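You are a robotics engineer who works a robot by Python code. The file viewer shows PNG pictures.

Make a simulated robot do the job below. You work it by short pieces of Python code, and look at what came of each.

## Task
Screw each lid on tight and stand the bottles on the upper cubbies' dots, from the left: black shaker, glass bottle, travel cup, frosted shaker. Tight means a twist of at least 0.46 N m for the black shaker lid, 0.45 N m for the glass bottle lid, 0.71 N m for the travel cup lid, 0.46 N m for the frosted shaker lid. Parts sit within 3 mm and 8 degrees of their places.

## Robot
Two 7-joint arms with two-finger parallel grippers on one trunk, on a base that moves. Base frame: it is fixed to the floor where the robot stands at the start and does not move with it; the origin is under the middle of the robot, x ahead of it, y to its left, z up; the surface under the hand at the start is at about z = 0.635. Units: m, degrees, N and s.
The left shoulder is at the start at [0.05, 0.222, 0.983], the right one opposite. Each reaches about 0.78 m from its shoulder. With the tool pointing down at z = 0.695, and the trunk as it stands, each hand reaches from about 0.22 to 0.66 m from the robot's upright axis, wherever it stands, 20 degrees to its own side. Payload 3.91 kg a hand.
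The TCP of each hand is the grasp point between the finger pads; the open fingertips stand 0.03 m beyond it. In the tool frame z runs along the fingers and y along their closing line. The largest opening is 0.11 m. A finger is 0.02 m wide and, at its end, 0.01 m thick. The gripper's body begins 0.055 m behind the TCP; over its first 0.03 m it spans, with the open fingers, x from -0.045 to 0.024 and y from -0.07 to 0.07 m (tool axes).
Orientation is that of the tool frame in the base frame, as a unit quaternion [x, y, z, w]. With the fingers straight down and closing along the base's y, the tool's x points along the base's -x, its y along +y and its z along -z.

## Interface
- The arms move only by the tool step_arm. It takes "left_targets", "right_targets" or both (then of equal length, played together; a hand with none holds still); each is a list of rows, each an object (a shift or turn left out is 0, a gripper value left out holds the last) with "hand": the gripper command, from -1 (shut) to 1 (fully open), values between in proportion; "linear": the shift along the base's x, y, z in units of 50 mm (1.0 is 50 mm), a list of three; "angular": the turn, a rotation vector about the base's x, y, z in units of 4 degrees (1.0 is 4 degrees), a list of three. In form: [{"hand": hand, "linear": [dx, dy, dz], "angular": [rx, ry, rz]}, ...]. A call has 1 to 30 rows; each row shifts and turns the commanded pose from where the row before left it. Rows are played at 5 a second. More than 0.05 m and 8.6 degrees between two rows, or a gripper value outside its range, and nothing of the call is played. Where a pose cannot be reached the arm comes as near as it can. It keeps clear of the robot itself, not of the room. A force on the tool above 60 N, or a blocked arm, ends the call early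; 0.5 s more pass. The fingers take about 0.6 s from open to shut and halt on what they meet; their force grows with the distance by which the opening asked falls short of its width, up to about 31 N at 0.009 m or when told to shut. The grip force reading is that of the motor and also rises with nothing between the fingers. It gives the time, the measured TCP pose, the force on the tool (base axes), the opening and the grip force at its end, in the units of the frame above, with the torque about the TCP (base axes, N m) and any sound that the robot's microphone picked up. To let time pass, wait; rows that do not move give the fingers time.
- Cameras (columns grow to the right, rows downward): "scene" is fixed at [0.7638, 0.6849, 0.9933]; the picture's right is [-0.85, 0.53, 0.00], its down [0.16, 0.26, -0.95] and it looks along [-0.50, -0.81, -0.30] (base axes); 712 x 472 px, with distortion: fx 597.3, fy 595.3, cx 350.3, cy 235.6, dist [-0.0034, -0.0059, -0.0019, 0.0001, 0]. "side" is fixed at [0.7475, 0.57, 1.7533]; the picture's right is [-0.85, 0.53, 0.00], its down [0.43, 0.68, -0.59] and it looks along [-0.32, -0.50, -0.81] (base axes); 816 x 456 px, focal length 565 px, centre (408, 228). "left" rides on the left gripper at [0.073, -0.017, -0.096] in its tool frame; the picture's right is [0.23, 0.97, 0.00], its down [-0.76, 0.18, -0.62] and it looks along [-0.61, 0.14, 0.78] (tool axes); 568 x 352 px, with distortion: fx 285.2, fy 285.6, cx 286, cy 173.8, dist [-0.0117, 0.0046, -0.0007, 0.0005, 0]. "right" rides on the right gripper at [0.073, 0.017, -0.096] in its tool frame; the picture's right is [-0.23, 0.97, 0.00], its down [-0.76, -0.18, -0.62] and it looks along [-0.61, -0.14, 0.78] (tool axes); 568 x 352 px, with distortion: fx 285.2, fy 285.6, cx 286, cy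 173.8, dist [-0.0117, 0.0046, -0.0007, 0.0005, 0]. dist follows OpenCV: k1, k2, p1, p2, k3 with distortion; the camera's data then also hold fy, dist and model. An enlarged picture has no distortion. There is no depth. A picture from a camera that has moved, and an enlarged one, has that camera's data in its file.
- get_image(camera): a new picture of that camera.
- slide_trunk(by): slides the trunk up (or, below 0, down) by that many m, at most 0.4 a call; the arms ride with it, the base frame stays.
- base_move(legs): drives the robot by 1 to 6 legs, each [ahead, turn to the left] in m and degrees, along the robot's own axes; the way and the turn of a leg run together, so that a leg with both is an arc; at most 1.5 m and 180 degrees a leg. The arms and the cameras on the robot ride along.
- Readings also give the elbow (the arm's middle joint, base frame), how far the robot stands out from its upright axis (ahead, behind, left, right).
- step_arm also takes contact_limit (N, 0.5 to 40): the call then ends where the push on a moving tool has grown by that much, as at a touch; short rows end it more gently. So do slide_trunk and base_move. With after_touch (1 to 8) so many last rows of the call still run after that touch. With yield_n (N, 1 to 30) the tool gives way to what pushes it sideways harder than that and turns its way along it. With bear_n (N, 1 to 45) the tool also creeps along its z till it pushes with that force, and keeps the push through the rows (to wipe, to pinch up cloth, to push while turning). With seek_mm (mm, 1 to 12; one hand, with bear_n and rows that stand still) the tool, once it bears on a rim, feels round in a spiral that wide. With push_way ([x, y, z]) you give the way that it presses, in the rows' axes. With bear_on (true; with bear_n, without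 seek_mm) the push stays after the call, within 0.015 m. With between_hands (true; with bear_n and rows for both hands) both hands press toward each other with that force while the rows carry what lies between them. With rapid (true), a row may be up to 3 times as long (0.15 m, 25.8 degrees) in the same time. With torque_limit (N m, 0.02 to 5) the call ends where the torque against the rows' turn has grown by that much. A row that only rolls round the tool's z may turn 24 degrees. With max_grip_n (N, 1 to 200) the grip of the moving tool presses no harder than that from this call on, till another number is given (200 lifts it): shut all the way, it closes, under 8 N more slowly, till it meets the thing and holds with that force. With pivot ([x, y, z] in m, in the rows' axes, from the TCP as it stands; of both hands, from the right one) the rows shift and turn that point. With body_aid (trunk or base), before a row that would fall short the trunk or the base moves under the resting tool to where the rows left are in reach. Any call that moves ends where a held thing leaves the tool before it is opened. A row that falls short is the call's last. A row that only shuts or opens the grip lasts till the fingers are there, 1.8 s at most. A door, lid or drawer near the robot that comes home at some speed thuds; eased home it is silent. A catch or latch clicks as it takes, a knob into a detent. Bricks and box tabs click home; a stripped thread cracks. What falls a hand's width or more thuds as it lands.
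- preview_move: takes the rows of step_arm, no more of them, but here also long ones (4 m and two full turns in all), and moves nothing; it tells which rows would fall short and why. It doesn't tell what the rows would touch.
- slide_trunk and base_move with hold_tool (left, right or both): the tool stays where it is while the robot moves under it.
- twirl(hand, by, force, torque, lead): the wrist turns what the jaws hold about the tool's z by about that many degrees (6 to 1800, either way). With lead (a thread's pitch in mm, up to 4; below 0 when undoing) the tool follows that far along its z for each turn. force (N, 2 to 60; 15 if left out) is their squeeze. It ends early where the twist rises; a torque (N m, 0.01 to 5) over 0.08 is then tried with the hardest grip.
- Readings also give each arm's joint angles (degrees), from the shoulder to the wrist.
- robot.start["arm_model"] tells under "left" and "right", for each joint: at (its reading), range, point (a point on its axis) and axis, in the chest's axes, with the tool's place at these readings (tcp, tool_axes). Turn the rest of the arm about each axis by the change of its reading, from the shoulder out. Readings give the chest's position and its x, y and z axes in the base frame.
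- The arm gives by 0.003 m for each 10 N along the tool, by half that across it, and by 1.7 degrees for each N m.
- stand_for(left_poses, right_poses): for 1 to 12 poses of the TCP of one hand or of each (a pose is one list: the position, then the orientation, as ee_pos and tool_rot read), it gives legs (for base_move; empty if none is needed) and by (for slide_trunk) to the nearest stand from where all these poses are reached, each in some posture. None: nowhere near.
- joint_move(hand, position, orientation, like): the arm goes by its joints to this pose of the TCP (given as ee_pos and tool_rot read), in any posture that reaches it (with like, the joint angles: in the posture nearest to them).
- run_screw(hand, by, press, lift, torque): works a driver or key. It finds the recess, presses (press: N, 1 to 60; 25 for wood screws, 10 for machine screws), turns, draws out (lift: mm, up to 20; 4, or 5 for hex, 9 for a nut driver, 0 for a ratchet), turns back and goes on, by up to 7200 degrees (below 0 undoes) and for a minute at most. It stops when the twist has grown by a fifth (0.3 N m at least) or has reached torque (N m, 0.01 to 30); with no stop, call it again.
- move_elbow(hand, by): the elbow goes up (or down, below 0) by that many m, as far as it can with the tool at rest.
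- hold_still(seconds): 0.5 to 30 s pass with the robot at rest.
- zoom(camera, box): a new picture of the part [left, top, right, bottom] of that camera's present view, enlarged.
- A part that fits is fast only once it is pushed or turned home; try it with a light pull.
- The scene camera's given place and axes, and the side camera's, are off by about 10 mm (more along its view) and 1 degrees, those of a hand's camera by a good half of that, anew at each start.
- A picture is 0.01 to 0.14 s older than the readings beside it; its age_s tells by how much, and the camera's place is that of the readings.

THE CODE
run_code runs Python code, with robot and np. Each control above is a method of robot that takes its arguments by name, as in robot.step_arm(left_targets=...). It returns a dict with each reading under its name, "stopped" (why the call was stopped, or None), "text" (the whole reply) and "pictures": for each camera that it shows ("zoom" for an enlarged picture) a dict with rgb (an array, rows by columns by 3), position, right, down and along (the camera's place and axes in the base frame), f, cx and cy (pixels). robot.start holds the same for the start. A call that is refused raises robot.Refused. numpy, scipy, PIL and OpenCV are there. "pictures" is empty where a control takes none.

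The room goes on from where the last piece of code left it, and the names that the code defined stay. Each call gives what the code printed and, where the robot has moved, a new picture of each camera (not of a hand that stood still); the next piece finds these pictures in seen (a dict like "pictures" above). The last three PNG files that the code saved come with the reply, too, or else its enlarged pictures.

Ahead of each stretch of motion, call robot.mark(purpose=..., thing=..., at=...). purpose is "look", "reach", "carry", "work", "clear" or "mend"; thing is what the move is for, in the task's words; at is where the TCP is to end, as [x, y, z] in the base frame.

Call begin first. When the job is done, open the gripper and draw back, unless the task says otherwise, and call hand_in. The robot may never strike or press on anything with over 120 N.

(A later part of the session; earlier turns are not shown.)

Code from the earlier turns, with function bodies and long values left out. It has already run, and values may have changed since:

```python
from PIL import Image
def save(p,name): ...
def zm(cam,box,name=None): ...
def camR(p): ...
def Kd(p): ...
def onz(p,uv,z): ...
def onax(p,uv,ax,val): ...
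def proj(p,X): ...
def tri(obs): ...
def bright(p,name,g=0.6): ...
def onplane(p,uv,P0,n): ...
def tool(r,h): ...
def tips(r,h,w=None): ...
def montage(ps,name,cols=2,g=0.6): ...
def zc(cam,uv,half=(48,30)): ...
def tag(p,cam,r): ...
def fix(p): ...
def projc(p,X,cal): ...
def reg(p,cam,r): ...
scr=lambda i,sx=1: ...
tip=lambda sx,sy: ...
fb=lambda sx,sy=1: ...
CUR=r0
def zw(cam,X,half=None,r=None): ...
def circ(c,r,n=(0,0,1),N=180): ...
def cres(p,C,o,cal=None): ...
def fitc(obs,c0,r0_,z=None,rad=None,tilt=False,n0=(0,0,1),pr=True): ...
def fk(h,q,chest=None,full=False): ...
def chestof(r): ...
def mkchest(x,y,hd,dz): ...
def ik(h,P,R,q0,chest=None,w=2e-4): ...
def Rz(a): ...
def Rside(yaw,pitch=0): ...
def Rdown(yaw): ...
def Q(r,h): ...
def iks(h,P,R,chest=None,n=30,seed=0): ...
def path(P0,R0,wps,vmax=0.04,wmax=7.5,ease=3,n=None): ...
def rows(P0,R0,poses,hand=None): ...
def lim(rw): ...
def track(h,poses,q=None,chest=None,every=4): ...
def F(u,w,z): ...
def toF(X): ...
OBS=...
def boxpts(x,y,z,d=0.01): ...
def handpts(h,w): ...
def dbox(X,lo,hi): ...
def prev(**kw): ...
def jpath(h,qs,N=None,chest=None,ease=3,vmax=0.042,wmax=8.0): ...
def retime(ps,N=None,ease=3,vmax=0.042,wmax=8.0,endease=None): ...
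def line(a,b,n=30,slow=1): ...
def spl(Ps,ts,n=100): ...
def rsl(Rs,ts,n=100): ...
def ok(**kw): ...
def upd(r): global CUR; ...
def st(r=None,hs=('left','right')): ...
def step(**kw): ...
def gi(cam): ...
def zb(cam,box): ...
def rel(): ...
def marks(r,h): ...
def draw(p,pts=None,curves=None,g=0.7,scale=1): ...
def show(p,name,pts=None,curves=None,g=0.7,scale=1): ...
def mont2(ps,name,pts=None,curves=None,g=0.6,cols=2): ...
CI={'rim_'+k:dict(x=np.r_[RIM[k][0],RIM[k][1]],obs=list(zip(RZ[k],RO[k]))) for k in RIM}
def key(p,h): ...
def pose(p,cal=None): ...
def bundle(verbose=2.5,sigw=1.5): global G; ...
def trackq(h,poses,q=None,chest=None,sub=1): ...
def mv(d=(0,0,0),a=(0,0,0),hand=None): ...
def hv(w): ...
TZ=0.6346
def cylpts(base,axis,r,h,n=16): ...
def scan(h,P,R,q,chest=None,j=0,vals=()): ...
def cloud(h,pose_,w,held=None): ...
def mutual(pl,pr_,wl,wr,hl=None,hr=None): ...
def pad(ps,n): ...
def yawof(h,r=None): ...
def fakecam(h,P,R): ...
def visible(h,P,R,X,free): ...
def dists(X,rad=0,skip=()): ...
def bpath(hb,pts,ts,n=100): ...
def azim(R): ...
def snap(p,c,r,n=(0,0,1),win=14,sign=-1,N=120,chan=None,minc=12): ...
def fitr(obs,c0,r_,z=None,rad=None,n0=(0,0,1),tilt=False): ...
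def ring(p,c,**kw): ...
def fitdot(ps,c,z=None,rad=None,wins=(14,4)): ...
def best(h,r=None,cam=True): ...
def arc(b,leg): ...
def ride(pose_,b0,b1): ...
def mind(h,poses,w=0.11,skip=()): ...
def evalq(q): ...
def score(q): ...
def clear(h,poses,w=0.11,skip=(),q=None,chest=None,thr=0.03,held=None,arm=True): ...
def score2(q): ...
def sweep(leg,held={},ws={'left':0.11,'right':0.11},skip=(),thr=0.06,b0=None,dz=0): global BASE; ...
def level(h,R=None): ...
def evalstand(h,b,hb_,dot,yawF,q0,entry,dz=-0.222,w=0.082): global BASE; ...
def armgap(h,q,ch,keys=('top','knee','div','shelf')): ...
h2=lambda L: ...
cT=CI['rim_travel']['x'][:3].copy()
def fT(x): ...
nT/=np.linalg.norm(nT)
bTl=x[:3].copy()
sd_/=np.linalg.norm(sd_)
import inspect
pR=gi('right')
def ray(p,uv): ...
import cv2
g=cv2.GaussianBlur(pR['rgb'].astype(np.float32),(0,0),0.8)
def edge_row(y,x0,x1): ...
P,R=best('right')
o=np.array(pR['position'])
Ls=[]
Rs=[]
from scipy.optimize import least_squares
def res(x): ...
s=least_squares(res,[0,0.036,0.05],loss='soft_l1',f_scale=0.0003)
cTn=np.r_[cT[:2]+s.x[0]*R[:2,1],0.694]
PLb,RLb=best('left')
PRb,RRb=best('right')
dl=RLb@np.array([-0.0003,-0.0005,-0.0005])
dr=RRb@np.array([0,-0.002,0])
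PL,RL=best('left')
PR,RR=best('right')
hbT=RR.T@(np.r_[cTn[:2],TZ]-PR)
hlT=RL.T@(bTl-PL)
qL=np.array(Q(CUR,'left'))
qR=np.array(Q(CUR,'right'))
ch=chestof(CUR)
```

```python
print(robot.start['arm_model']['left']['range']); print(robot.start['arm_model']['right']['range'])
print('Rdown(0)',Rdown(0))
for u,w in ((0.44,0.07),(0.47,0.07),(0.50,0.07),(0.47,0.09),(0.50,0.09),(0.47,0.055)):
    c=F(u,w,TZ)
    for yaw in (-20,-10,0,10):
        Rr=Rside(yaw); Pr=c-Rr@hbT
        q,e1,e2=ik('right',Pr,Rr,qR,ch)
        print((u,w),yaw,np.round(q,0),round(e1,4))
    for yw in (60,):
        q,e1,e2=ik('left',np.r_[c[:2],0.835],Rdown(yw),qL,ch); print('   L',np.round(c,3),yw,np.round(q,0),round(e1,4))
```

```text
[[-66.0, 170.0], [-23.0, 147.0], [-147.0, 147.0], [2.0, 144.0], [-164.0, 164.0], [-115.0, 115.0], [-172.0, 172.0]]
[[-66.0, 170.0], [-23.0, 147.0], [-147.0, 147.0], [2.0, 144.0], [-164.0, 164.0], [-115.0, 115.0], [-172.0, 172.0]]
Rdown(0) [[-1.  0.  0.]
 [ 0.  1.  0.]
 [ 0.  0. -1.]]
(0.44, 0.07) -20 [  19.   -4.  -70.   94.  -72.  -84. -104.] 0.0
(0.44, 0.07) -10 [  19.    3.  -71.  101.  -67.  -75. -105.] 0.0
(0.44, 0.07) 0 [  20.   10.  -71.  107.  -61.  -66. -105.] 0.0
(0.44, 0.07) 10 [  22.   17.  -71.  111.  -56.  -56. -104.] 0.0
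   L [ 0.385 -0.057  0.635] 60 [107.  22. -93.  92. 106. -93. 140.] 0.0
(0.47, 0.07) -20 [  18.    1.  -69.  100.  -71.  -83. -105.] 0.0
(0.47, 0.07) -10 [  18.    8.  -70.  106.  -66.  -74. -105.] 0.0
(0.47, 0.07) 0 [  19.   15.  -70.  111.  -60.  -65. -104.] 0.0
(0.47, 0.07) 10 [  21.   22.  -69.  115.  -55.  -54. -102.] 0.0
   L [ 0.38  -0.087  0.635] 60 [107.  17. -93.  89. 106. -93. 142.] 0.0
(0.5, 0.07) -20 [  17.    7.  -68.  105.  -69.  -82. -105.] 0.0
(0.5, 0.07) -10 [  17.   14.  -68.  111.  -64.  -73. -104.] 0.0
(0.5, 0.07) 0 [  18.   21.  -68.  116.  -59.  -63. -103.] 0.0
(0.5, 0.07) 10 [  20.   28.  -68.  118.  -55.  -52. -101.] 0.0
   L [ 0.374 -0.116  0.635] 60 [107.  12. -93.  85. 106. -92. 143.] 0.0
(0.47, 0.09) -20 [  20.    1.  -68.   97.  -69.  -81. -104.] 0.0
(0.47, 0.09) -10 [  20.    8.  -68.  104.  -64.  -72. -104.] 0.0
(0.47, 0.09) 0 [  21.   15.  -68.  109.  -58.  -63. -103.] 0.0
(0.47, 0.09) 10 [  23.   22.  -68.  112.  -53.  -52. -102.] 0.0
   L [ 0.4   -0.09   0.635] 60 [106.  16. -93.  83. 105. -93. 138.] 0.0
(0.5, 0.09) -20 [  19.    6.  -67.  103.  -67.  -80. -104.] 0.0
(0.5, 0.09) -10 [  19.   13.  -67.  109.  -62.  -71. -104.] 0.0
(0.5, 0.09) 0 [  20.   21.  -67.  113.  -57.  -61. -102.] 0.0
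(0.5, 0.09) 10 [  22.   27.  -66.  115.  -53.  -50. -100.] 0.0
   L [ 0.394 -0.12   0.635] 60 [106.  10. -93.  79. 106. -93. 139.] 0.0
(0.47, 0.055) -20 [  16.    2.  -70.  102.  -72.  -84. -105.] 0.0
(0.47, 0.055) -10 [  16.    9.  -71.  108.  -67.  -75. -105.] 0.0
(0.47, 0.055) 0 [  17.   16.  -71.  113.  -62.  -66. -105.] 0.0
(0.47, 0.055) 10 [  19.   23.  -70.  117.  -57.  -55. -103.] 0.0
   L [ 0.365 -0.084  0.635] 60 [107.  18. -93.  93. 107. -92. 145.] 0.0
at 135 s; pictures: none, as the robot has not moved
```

```python
cW=F(0.47,0.07,TZ)
u0,w0,_=toF(np.r_[cTn[:2],TZ])
pts=[(u0,w0,TZ,-42),(u0-0.012,w0,TZ+0.035,-41),(0.72,0.055,TZ+0.066,-38),(0.62,0.058,TZ+0.072,-33),(0.53,0.065,TZ+0.060,-28),(0.478,0.07,TZ+0.025,-25.5),(0.47,0.07,TZ+0.0005,-25)]
psR=bpath(hbT,pts,[0,0.12,0.33,0.52,0.72,0.89,1])
print(psR[0][0],PR,azim(psR[0][1]))
# lid
RhT=Rdown(80)
hovT=np.r_[cW[:2],0.7969+0.085+hlT[2]]
Ps=[PL,PL+np.array([0.002,0.008,0.05]),np.array([0.49,-0.005,0.82]),np.array([0.455,-0.015,0.895]),np.array([0.41,-0.055,0.922]),hovT]
ts=[0,0.15,0.42,0.66,0.85,1]
Pp=spl(Ps,ts); Rr=rsl([RL,RL,RhT,RhT],[0,0.08,0.6,1])
psL=list(zip(Pp,Rr))
pr_=retime(psR,N=20,endease=5); pl=retime(psL,N=20)
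for a,b in zip(pl,pr_): print(np.round(a[0],3),np.round(b[0],3),round(azim(b[1]),1))
cupc=cylpts(hbT,np.array([1.,0,0]),0.041,0.163)
lidc=np.vstack([cylpts(hlT,np.array([0,0,-1.]),0.047,0.04),[hlT+np.array([x,y,z]) for x in (0.05,0.065,0.078) for y in (-0.015,0.015) for z in (0,0.03,0.064)]])
clear('right',pr_,w=0.072,skip=('travel','lidT','strap'),held=cupc)
clear('left',pl,w=0.089,skip=('travel','lidT','strap'),held=lidc)
print(mutual(pl,pr_,0.089,0.072,lidc,cupc))
print(ok(left_targets=rows(PL,RL,pl),right_targets=rows(PR,RR,pr_)))
print(trackq('left',pl)[-1] if isinstance(trackq('left',pl),(list,np.ndarray)) else trackq('left',pl))
```

```text
[ 0.2961 -0.4093  0.6944] [ 0.2963 -0.4091  0.6944] -42.0
[ 0.504 -0.021  0.687] [ 0.296 -0.409  0.701] -41.9
[ 0.504 -0.019  0.698] [ 0.297 -0.405  0.715] -41.5
[ 0.505 -0.016  0.716] [ 0.299 -0.394  0.734] -40.8
[ 0.505 -0.013  0.735] [ 0.301 -0.373  0.746] -39.9
[ 0.504 -0.011  0.754] [ 0.304 -0.351  0.754] -39.1
[ 0.501 -0.008  0.773] [ 0.308 -0.327  0.76 ] -38.2
[ 0.497 -0.006  0.791] [ 0.312 -0.304  0.762] -37.2
[ 0.493 -0.005  0.81 ] [ 0.317 -0.28   0.764] -36.0
[ 0.488 -0.005  0.829] [ 0.322 -0.257  0.766] -34.7
[ 0.482 -0.006  0.847] [ 0.328 -0.233  0.766] -33.5
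[ 0.474 -0.008  0.864] [ 0.333 -0.21   0.766] -32.1
[ 0.465 -0.011  0.881] [ 0.339 -0.186  0.764] -30.8
[ 0.454 -0.015  0.896] [ 0.346 -0.163  0.76 ] -29.4
[ 0.442 -0.024  0.907] [ 0.352 -0.141  0.755] -28.1
[ 0.429 -0.036  0.916] [ 0.358 -0.119  0.746] -27.0
[ 0.416 -0.049  0.921] [ 0.364 -0.101  0.733] -26.1
[ 0.402 -0.062  0.922] [ 0.367 -0.089  0.719] -25.5
[ 0.39  -0.075  0.919] [ 0.368 -0.084  0.707] -25.2
[ 0.383 -0.083  0.915] [ 0.368 -0.082  0.699] -25.0
[ 0.38  -0.087  0.913] [ 0.368 -0.081  0.695] -25.0
right clear: [('held', 'top', 0.0, 19), ('body', 'top', 0.013, 19), ('held', 'leaf2', 0.019, 0), ('held', 'lidA', 0.02, 12)]
left clear: [('held', 'top', 0.0, 0), ('held', 'div', 0.02, 0), ('finger', 'top', 0.02, 0)]
mutual [0.272 0.272 0.267 0.255 0.24  0.224 0.206 0.184 0.161 0.138 0.114 0.089 0.064 0.029 0.005 0.01  0.005 0.014 0.019 0.023]
None
every row is in reach
[ 114.6487   14.9651  -89.5767   81.284   112.7565 -100.0256  158.6028    0.        0.    ]
at 135 s; pictures: scene, side
```

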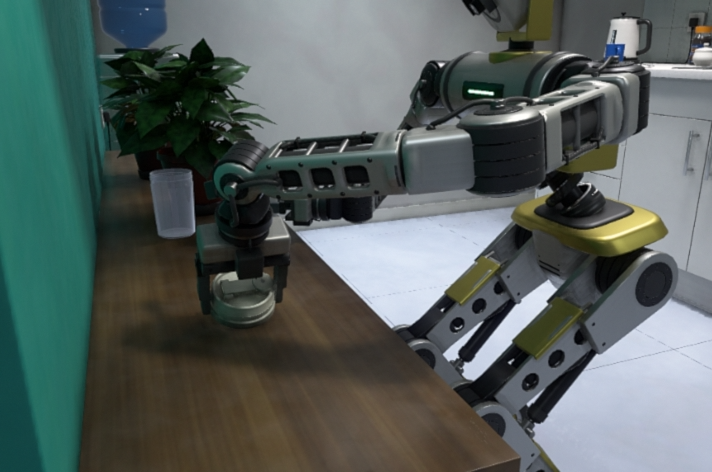

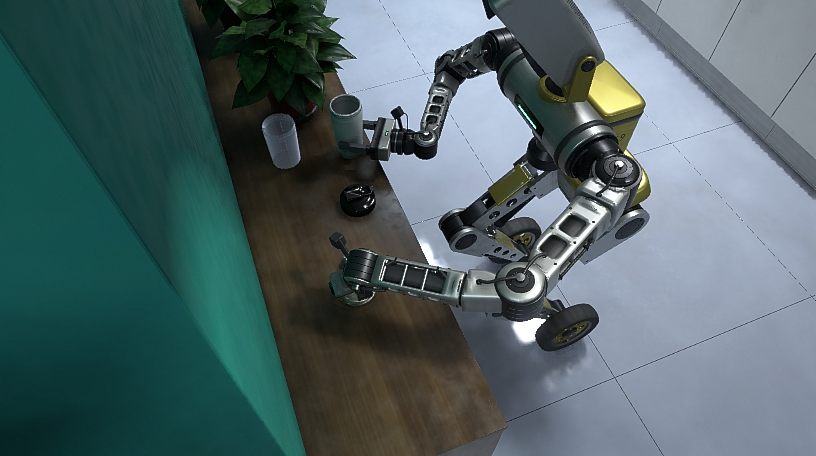

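```python
pr_=retime(psR,N=16,endease=4); pl=retime(psL,N=21)
pr_=pr_+[pr_[-1]]*5
print(mutual(pl,pr_,0.089,0.072,lidc,cupc))
rl,rr=rows(PL,RL,pl),rows(PR,RR,pr_)
print(lim(rl),lim(rr))
print(ok(left_targets=rl,right_targets=rr))
```

```text
mutual [0.272 0.271 0.261 0.244 0.225 0.201 0.175 0.148 0.12  0.09  0.061 0.041 0.019 0.006 0.011 0.026 0.028 0.028 0.026 0.023 0.023]
None
(21, np.float64(0.0181), np.float64(2.4)) (21, np.float64(0.0306), np.float64(1.74))
every row is in reach
at 135 s; pictures: scene, side
```

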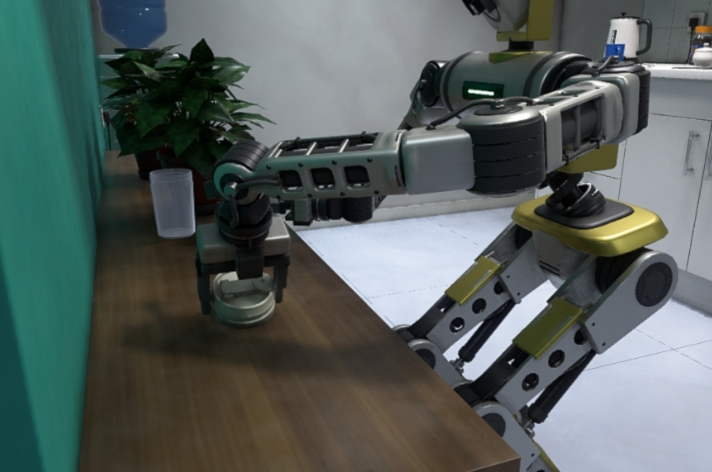

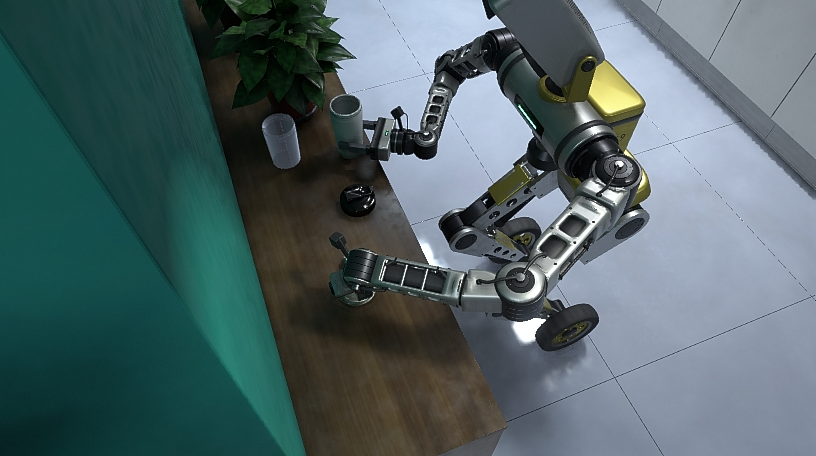

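```python
Ps=[PL,PL+np.array([0.002,0.012,0.05]),np.array([0.49,0.02,0.82]),np.array([0.455,0.02,0.895]),np.array([0.415,-0.03,0.925]),hovT]
ts=[0,0.13,0.38,0.62,0.82,1]
psL=list(zip(spl(Ps,ts),rsl([RL,RL,RhT,RhT],[0,0.08,0.6,1])))
pr_=retime(psR,N=15,endease=4); pl=retime(psL,N=22)
pr_=pr_+[pr_[-1]]*7
mutual(pl,pr_,0.089,0.072,lidc,cupc)
rl,rr=rows(PL,RL,pl),rows(PR,RR,pr_)
print(lim(rl),lim(rr))
clear('right',pr_,w=0.072,skip=('travel','lidT','strap'),held=cupc)
print(ok(left_targets=rl,right_targets=rr))
```

```text
mutual [0.272 0.271 0.259 0.241 0.222 0.199 0.174 0.147 0.118 0.086 0.056 0.039 0.023 0.009 0.021 0.029 0.032 0.032 0.03  0.025 0.023 0.023]
(22, np.float64(0.019), np.float64(2.51)) (22, np.float64(0.0331), np.float64(1.87))
right clear: [('held', 'top', 0.0, 14), ('body', 'top', 0.013, 14), ('held', 'lidA', 0.019, 9), ('held', 'leaf2', 0.02, 0)]
every row is in reach
at 135 s; pictures: scene, side
```

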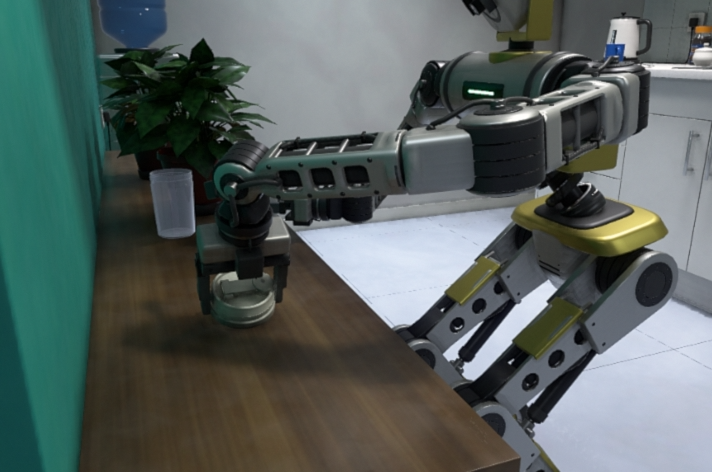

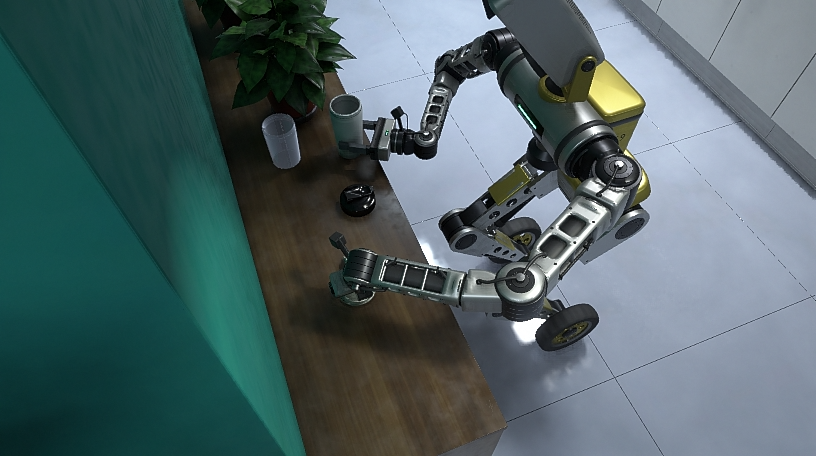

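```python
Ps=[PL,PL+np.array([0.002,0.010,0.05]),np.array([0.497,0.015,0.82]),np.array([0.472,0.012,0.905]),np.array([0.422,-0.04,0.932]),hovT]
ts=[0,0.13,0.37,0.61,0.83,1]
psL=list(zip(spl(Ps,ts),rsl([RL,RL,RhT,RhT],[0,0.08,0.6,1])))
pr_=retime(psR,N=15,endease=4); pl=retime(psL,N=21)
pr_=pr_+[pr_[-1]]*6
mutual(pl,pr_,0.089,0.072,lidc,cupc)
rl,rr=rows(PL,RL,pl),rows(PR,RR,pr_)
print(ok(left_targets=rl,right_targets=rr))
```

```text
mutual [0.272 0.271 0.258 0.24  0.221 0.199 0.174 0.147 0.118 0.088 0.065 0.046 0.025 0.022 0.034 0.04  0.039 0.034 0.028 0.023 0.023]
every row is in reach
at 135 s; pictures: scene, side
```

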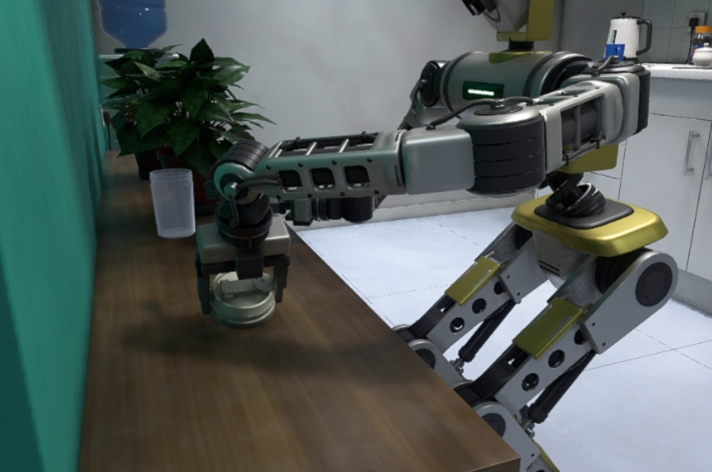

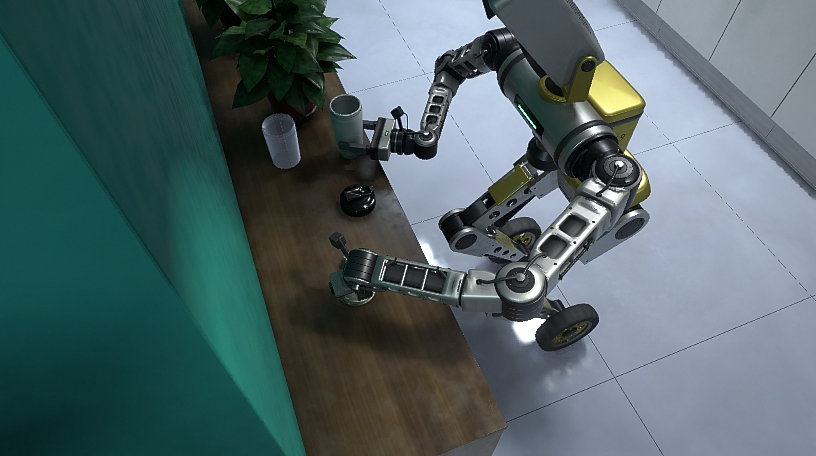

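```python
robot.mark(purpose='carry',thing='travel cup and travel cup lid',at=hovT.tolist())
r=step(left_targets=rl,right_targets=rr)
OBS.pop('lidT',None);OBS.pop('strap',None);OBS.pop('travel',None)
PL,RL=best('left'); PR,RR=best('right')
cup=PR+RR@hbT; lid=PL+RL@hlT
print('cup base',cup,'lid',lid)
pS=zw('scene',np.r_[cW[:2],0.84],(90,60)); pD=zw('side',np.r_[cW[:2],0.82],(70,45))
cv=[circ(cup+RR[:,0]*0.1623,0.0393,RR[:,0]),circ(lid,0.0457,RL[:,2])]
show(pS,'a.png',curves=cv); show(pD,'b.png',curves=cv)
```

```text
t 139.8 stopped None base [-0.0527, -0.0326, -9.9] chest [-0.0544, -0.0333, 0.922]
left [ 0.3781 -0.0864  0.9128] z [-0.003  0.003 -1.   ] x [-0.173 -0.985 -0.003] w 0.0888 g 31.4 F [-0.2, 0.6, -0.8] T [-0.02, 0.02, 0.01] q [117.4, 14.6, -93.5, 80.9, 115.8, -97.8, 157.5] el [0.2989, 0.1853, 1.0573]
right [ 0.3686 -0.0822  0.6935] z [ 0.909 -0.416  0.002] x [-0.001  0.002  1.   ] w 0.0718 g 30.8 F [0.0, -0.6, 2.1] T [-0.15, 0.06, -0.01] q [24.9, 0.2, -75.2, 96.0, -66.2, -93.4, -101.6] el [0.0872, -0.2641, 0.6562]
  * left joints allow a turn about the tool's z of [330.0, -40.0]
  * right joints allow a turn about the tool's z of [10.0, -80.0]
cup base [ 0.3812 -0.0874  0.6342] lid [ 0.3773 -0.0867  0.8815]
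at 140 s; pictures: scene, right, left, side, a.png, b.png
```

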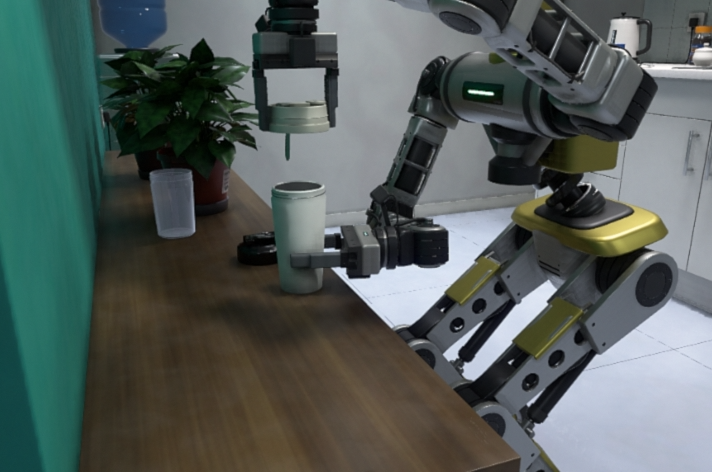

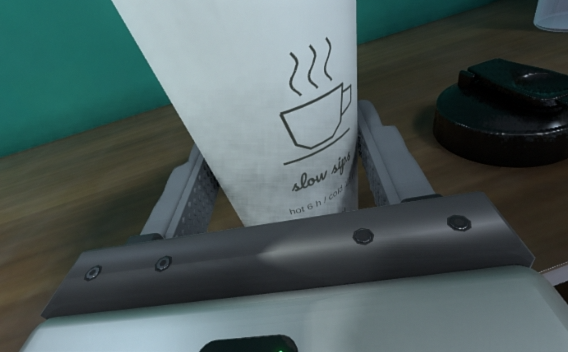

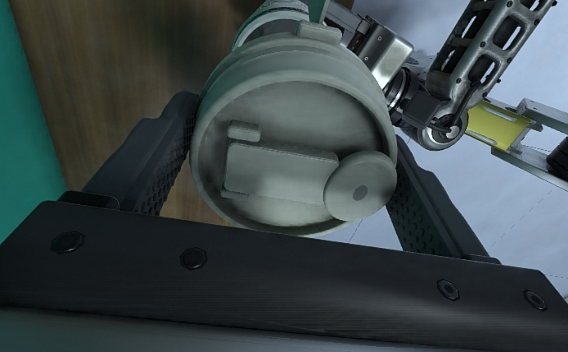

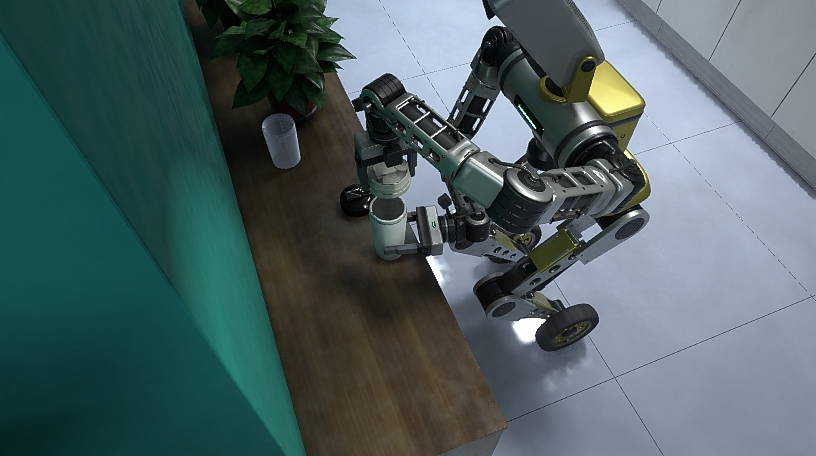

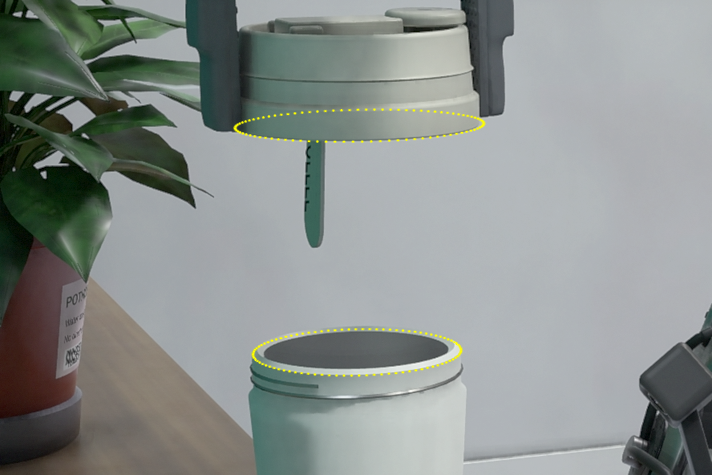

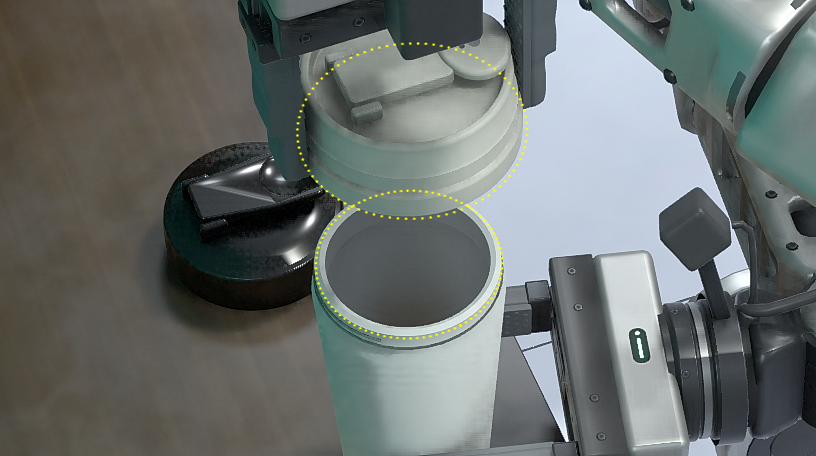

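```python
d=ray(pS,(314,247)); o=np.array(pS['position'])
for rad in (0.05,0.06,0.07,0.078):
    X0=lid+RL[:,0]*rad
    t=((X0-o)[:2]@d[:2])/(d[:2]@d[:2]); X=o+t*d
    print(rad,RL.T@(X-lid))
p1=zw('scene',lid+np.array([0,0,0.0]),(60,40)); p2=zw('scene',cup+np.array([0,0,0.155]),(45,30))
p3=zb('left',[230,0,410,112])
cv=[circ(cup+RR[:,0]*0.1623,0.0393,RR[:,0]),circ(lid,0.0457,RL[:,2])]
show(p1,'a.png',curves=None); show(p2,'b.png',curves=None); show(p3,'c.png')
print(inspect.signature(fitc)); print(type(CI['rim_frost']),CI.keys())
```

```text
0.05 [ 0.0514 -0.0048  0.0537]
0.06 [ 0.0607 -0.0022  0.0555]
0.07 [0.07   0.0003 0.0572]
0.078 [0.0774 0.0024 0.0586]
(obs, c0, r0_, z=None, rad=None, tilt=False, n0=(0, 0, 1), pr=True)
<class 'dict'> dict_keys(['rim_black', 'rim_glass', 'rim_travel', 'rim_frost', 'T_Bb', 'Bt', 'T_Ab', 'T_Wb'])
at 140 s; pictures: a.png, b.png, c.png
```

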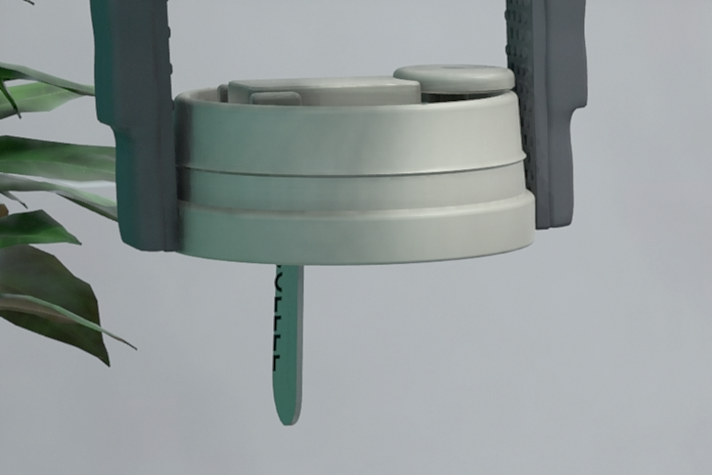

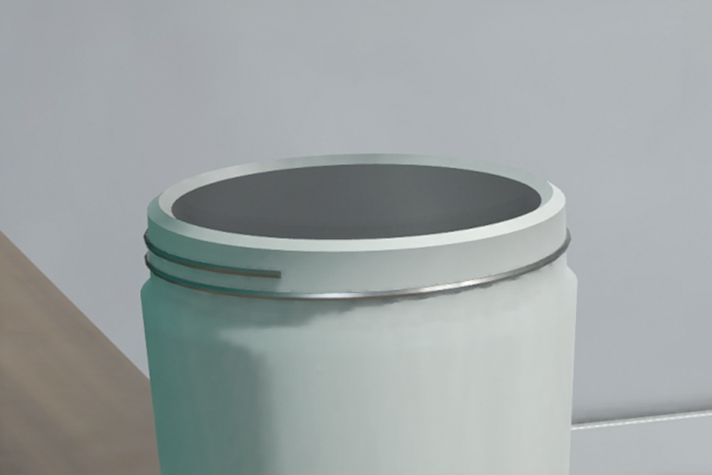

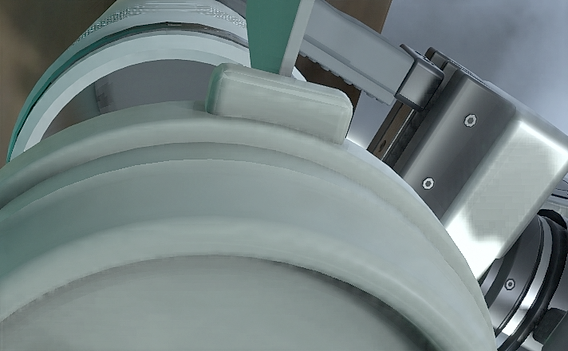

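```python
def edgepts(p,c,r_,n=(0,0,1),win=6,angs=None,sign=0,minm=4):
    G=cv2.GaussianBlur(p['rgb'].astype(np.float32).mean(2),(0,0),1.0)
    X=circ(c,r_,n,180); U=np.array([proj(p,x) for x in X]); out=[]
    cc=np.array(proj(p,np.array(c)))
    for i in range(len(U)-1):
        a=np.degrees(np.arctan2(X[i,1]-c[1],X[i,0]-c[0]))
        if angs is not None and not any(((a-lo)%360)<=((hi-lo)%360) for lo,hi in angs): continue
        t=U[i+1]-U[i-1]; nn=np.array([t[1],-t[0]]); nn/=np.linalg.norm(nn)
        if nn@(U[i]-cc)<0: nn=-nn
        s=np.arange(-win,win+0.01,0.25); pts=U[i]+s[:,None]*nn
        if pts.min()<1 or pts[:,0].max()>G.shape[1]-2 or pts[:,1].max()>G.shape[0]-2: continue
        v=cv2.remap(G,pts[:,0].astype(np.float32)[None],pts[:,1].astype(np.float32)[None],cv2.INTER_LINEAR)[0]
        d=v[4:]-v[:-4]; d=d*sign if sign else np.abs(d)
        k=int(np.argmax(d))
        if d[k]>minm and 0<k<len(d)-1: out.append(pts[k+2])
    return np.array(out)
pD2=zw('side',cup+np.array([0,0,0.1623]),(36,20))
rc=cup+np.array([0,0,0.1623])
e1=edgepts(p2,rc,0.0345,win=12,sign=1); e2=edgepts(pD2,rc,0.0345,win=14,sign=1,angs=[(-40,190)])
print(len(e1),len(e2))
fr=fitc([(p2,e1),(pD2,e2)],rc,0.0345)
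print(fr)
from PIL import Image
def dots(p,e,name):
    im=p['rgb'].copy()
    for u in e: cv2.circle(im,(int(round(u[0])),int(round(u[1]))),1,(255,0,0),-1)
    Image.fromarray(im).save(name)
dots(p2,e1,'a.png');dots(pD2,e2,'b.png')
```

```text
179 115
Traceback (most recent call last):
  File "code122", line 21, in <module>
    fr=fitc([(p2,e1),(pD2,e2)],rc,0.0345)
  File "code15", line 24, in fitc
    s=least_squares(f,x0,x_scale=0.001,diff_step=None);c,r,n=un(s.x)
  File "code15", line 22, in f
    return np.concatenate([cres(p,C,o) for p,o in obs]+[1e-3*(x-x0)])
                           ~~~~^^^^^^^
  File "code15", line 8, in cres
    for k,v in o.items():
               ^^^^^^^
AttributeError: 'numpy.ndarray' object has no attribute 'items'. Did you mean: 'item'?
at 140 s; pictures: 386_zoom.png
```

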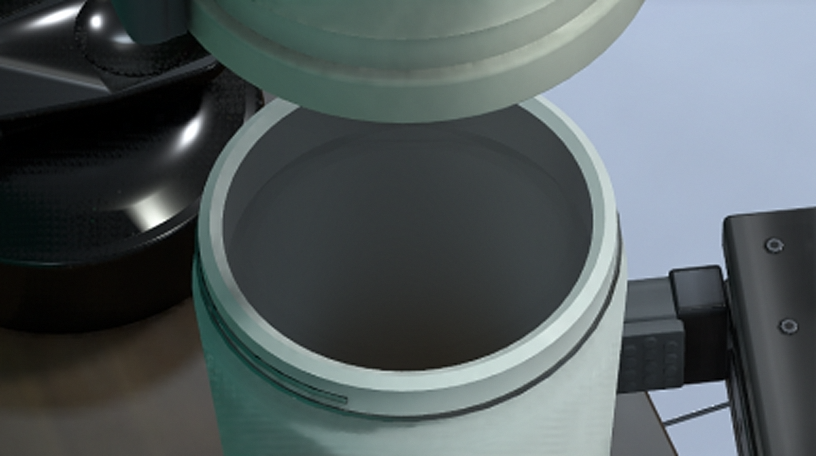

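```python
from PIL import Image
def dots(p,e,name):
    im=p['rgb'].copy()
    for u in e: cv2.circle(im,(int(round(u[0])),int(round(u[1]))),1,(255,0,0),-1)
    Image.fromarray(im).save(name)
from scipy.spatial import cKDTree
def fite(obs,c0,r0,n=(0,0,1),fixz=None,fixr=None,tilt=False):
    n=np.array(n,float)
    def un(x):
        c=np.array([x[0],x[1],x[2] if fixz is None else fixz]); rr=x[3] if fixr is None else fixr
        nn=n+(np.array([x[4],x[5],0]) if tilt else 0); return c,rr,nn/np.linalg.norm(nn)
    def f(x):
        c,rr,nn=un(x); out=[]
        X=circ(c,rr,nn,360)
        for p,e in obs:
            U=np.array([proj(p,y) for y in X]) if np.ndim(proj(p,X[0]))==1 else None
            _,i=cKDTree(U[:-1]).query(e); t=U[(i+1)%(len(U)-1)]-U[(i-1)%(len(U)-1)]; nv=np.c_[t[:,1],-t[:,0]]; nv/=np.linalg.norm(nv,axis=1)[:,None]
            sc=np.linalg.norm(c-np.array(p['position']))/p['f']*1000
            out.append(((e-U[i])*nv).sum(1)*sc)
        return np.concatenate(out+[1e-2*(x-x0)])
    x0=np.r_[c0,r0,0,0]
    s=least_squares(f,x0,x_scale=[1e-3]*4+[1e-2]*2,loss='soft_l1',f_scale=0.15,diff_step=None)
    c,rr,nn=un(s.x); print('fit',np.round(c,4),round(rr,4),np.round(nn,3),'med res mm',np.round(np.median(np.abs(f(s.x))),2)); return c,rr,nn
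fr=fite([(p2,e1),(pD2,e2)],rc,0.0345)
print('kin',rc)
dots(p2,e1,'a.png');dots(pD2,e2,'b.png')
```

```text
fit [ 0.381  -0.0879  0.7967] 0.0349 [0. 0. 1.] med res mm 0.18
kin [ 0.3812 -0.0874  0.7965]
at 140 s; pictures: a.png, b.png
```

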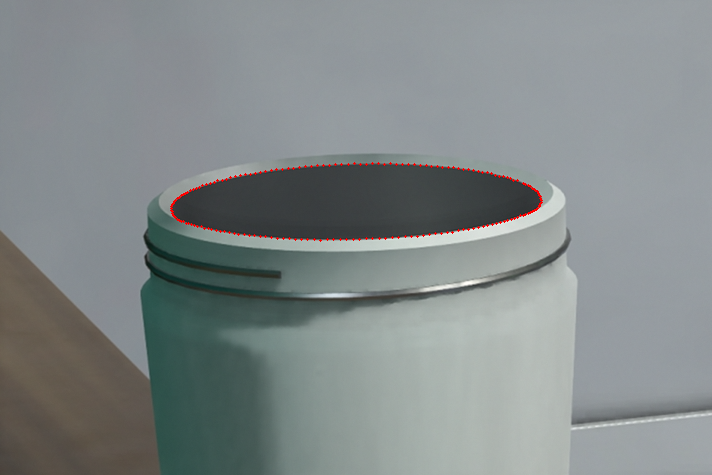

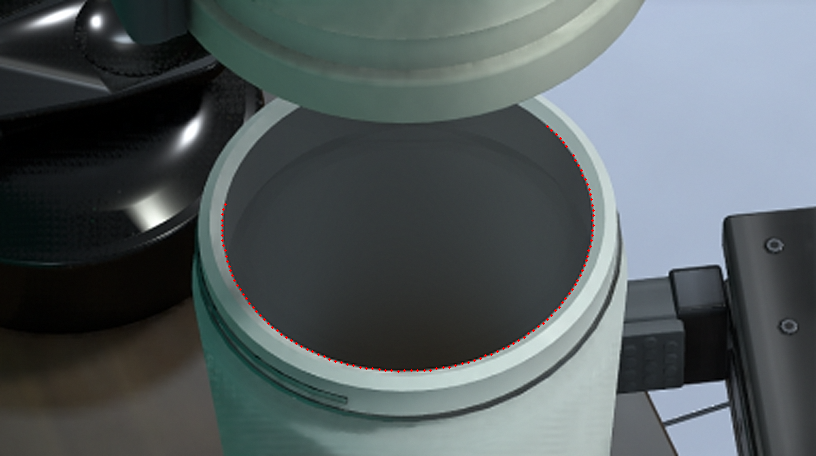

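```python
rimT=fr[0].copy()
pD3=zw('side',lid,(40,23))
e3=edgepts(p1,lid,0.045,win=10,angs=[(5,125)]); e4=edgepts(pD3,lid,0.045,win=12,angs=[(10,165)])
fl=fite([(p1,e3),(pD3,e4)],lid,0.045)
print('kin',lid)
dots(p1,e3,'a.png');dots(pD3,e4,'b.png')
```

```text
fit [ 0.3779 -0.0884  0.8814] 0.0457 [0. 0. 1.] med res mm 0.05
kin [ 0.3773 -0.0867  0.8815]
at 140 s; pictures: a.png, b.png
```

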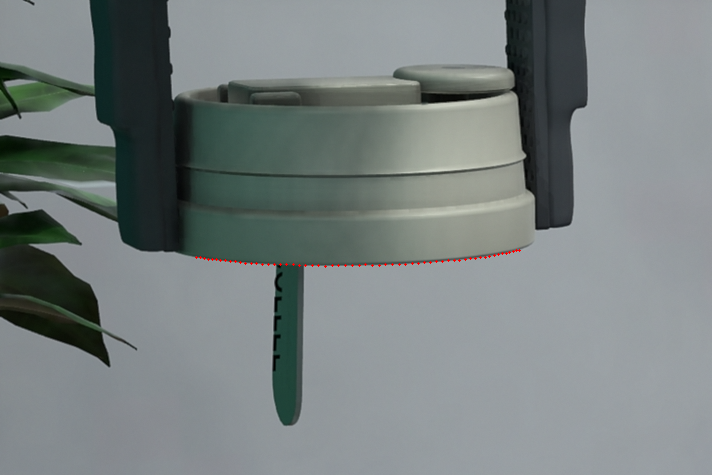

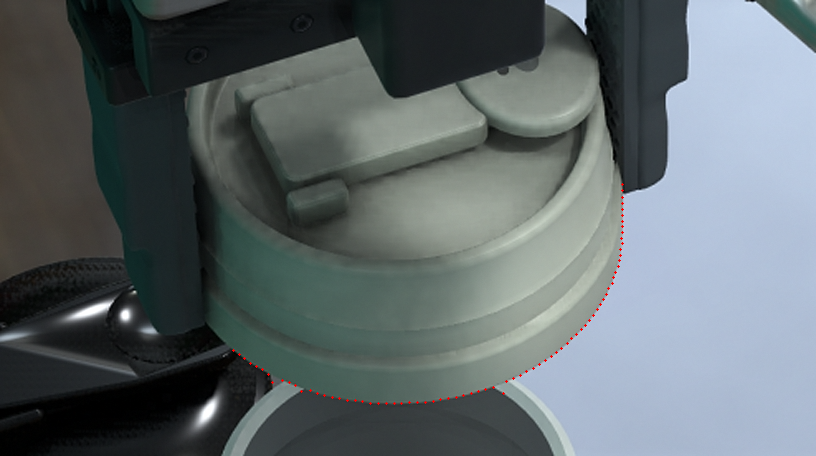

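```python
lidm=fl[0]; print('in hand',RL.T@(lidm-PL))
hlT2=RL.T@(lidm-PL)
Rt=Rdown(87); Pt=rimT+np.array([0,0,0.006])-Rt@hlT2
ps=retime(line((PL,RL),(Pt,Rt)),N=6,ease=2)
robot.mark(purpose='carry',thing='travel cup lid',at=Pt.tolist())
r=step(left_targets=rows(PL,RL,ps))
PL,RL=best('left'); lid=PL+RL@hlT2; print('kin lid',lid, 'rim',rimT)
p1=zw('scene',rimT+np.array([0,0,0.01]),(48,32)); pD3=zw('side',rimT,(40,23))
e3=edgepts(p1,lid,0.0457,win=8,angs=[(20,125)]); e4=edgepts(pD3,lid,0.0457,win=10,angs=[(15,165)])
fl=fite([(p1,e3),(pD3,e4)],lid,0.0457,fixr=0.0457)
dots(p1,e3,'a.png');dots(pD3,e4,'b.png')
```

```text
in hand [0.0019 0.0002 0.0314]
t 141.4 stopped None base [-0.0527, -0.0326, -9.9] chest [-0.0558, -0.0332, 0.925]
left [ 0.3807 -0.0859  0.8348] z [ 0.003  0.003 -1.   ] x [-0.051 -0.999 -0.003] w 0.0888 g 30.6 F [-0.8, 0.8, -0.6] T [0.03, -0.02, -0.03] q [111.2, 16.6, -98.8, 88.3, 110.2, -88.3, 167.2] el [0.3147, 0.1968, 1.0285]
right [ 0.3686 -0.0822  0.6935] z [ 0.908 -0.419  0.002] x [-0.001  0.002  1.   ] w 0.0718 g 31.2 F [0.9, -1.5, 4.1] T [-0.15, 0.07, 0.03] q [24.8, 0.3, -75.3, 95.8, -66.3, -93.3, -101.3] el [0.0881, -0.2645, 0.6544]
  * left joints allow a turn about the tool's z of [340.0, -30.0]
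kin lid [ 0.3809 -0.0881  0.8036] rim [ 0.381  -0.0879  0.7967]
fit [ 0.381  -0.0874  0.804 ] 0.0457 [0. 0. 1.] med res mm 0.13
at 141 s; pictures: scene, right, left, side, a.png, b.png
```

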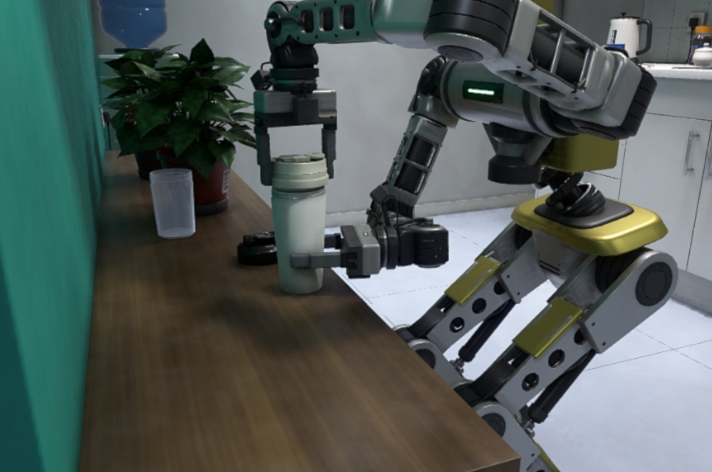

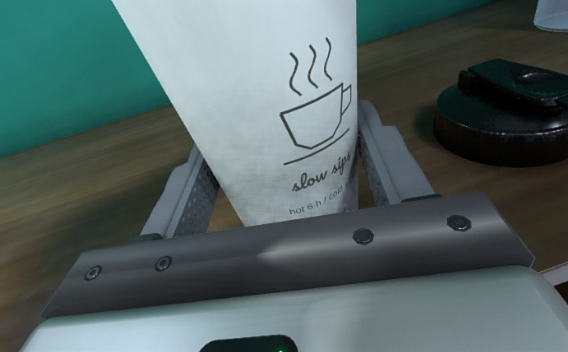

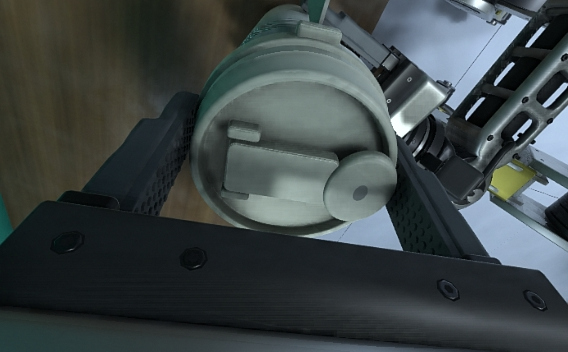

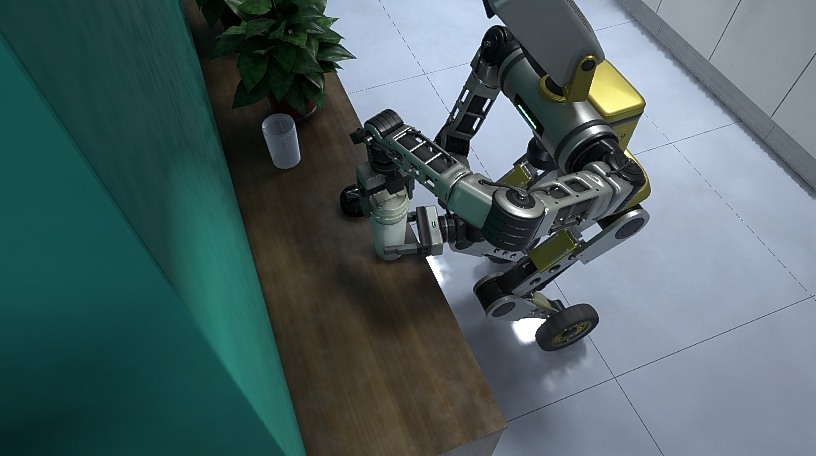

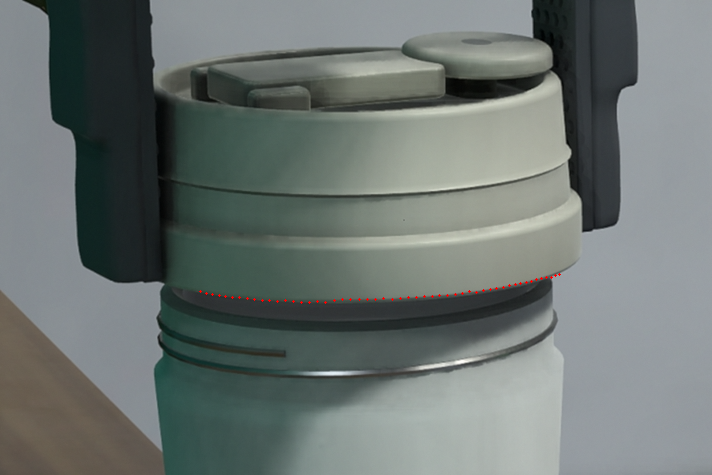

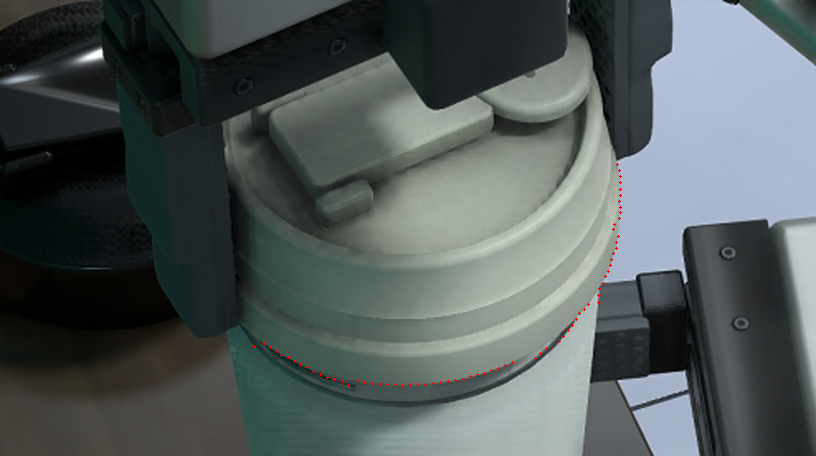

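```python
robot.mark(purpose='carry',thing='travel cup lid',at=(PL+np.array([0,0,-0.02])).tolist())
r=step(left_targets=[mv((0,-0.0002,-0.005))]+[mv((0,0,-0.004))]*6,contact_limit=5)
PL,RL=best('left'); lid=PL+RL@hlT2; print('kin lid',lid,'below rim',rimT[2]-lid[2])
p1=zw('scene',rimT+np.array([0,0,0.0]),(48,32)); show(p1,'a.png')
```

```text
t 142.6 stopped stopped in row 4 (left hand): the force on the tool changed by as much as was asked; the commanded pose now lies on the row's line, as far along as the tool got base [-0.0527, -0.0326, -9.9] chest [-0.0556, -0.0332, 0.9249]
left [ 0.3824 -0.0865  0.8294] z [ 0.001  0.001 -1.   ] x [-0.051 -0.999 -0.001] w 0.0888 g 31.1 F [-0.6, -0.4, 0.8] T [-0.02, 0.04, 0.01] q [110.5, 16.6, -99.0, 88.4, 109.6, -87.8, 167.2] el [0.3118, 0.1914, 1.022]
right [ 0.3685 -0.0822  0.6936] z [ 0.909 -0.417  0.   ] x [0. 0. 1.] w 0.0718 g 30.8 F [0.8, 0.3, 1.0] T [-0.07, 0.01, -0.01] q [24.8, 0.3, -75.2, 95.9, -66.2, -93.3, -101.3] el [0.0881, -0.2645, 0.6544]
  * left joints allow a turn about the tool's z of [340.0, -30.0]
  * stopped in row 4 (left hand) the force on the tool changed by as much as was asked; the commanded pose now lies on the row's line, as far along as the tool got
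kin lid [ 0.3817 -0.0886  0.7979] below rim -0.0012413489286418056
at 143 s; pictures: scene, right, left, side, a.png
```

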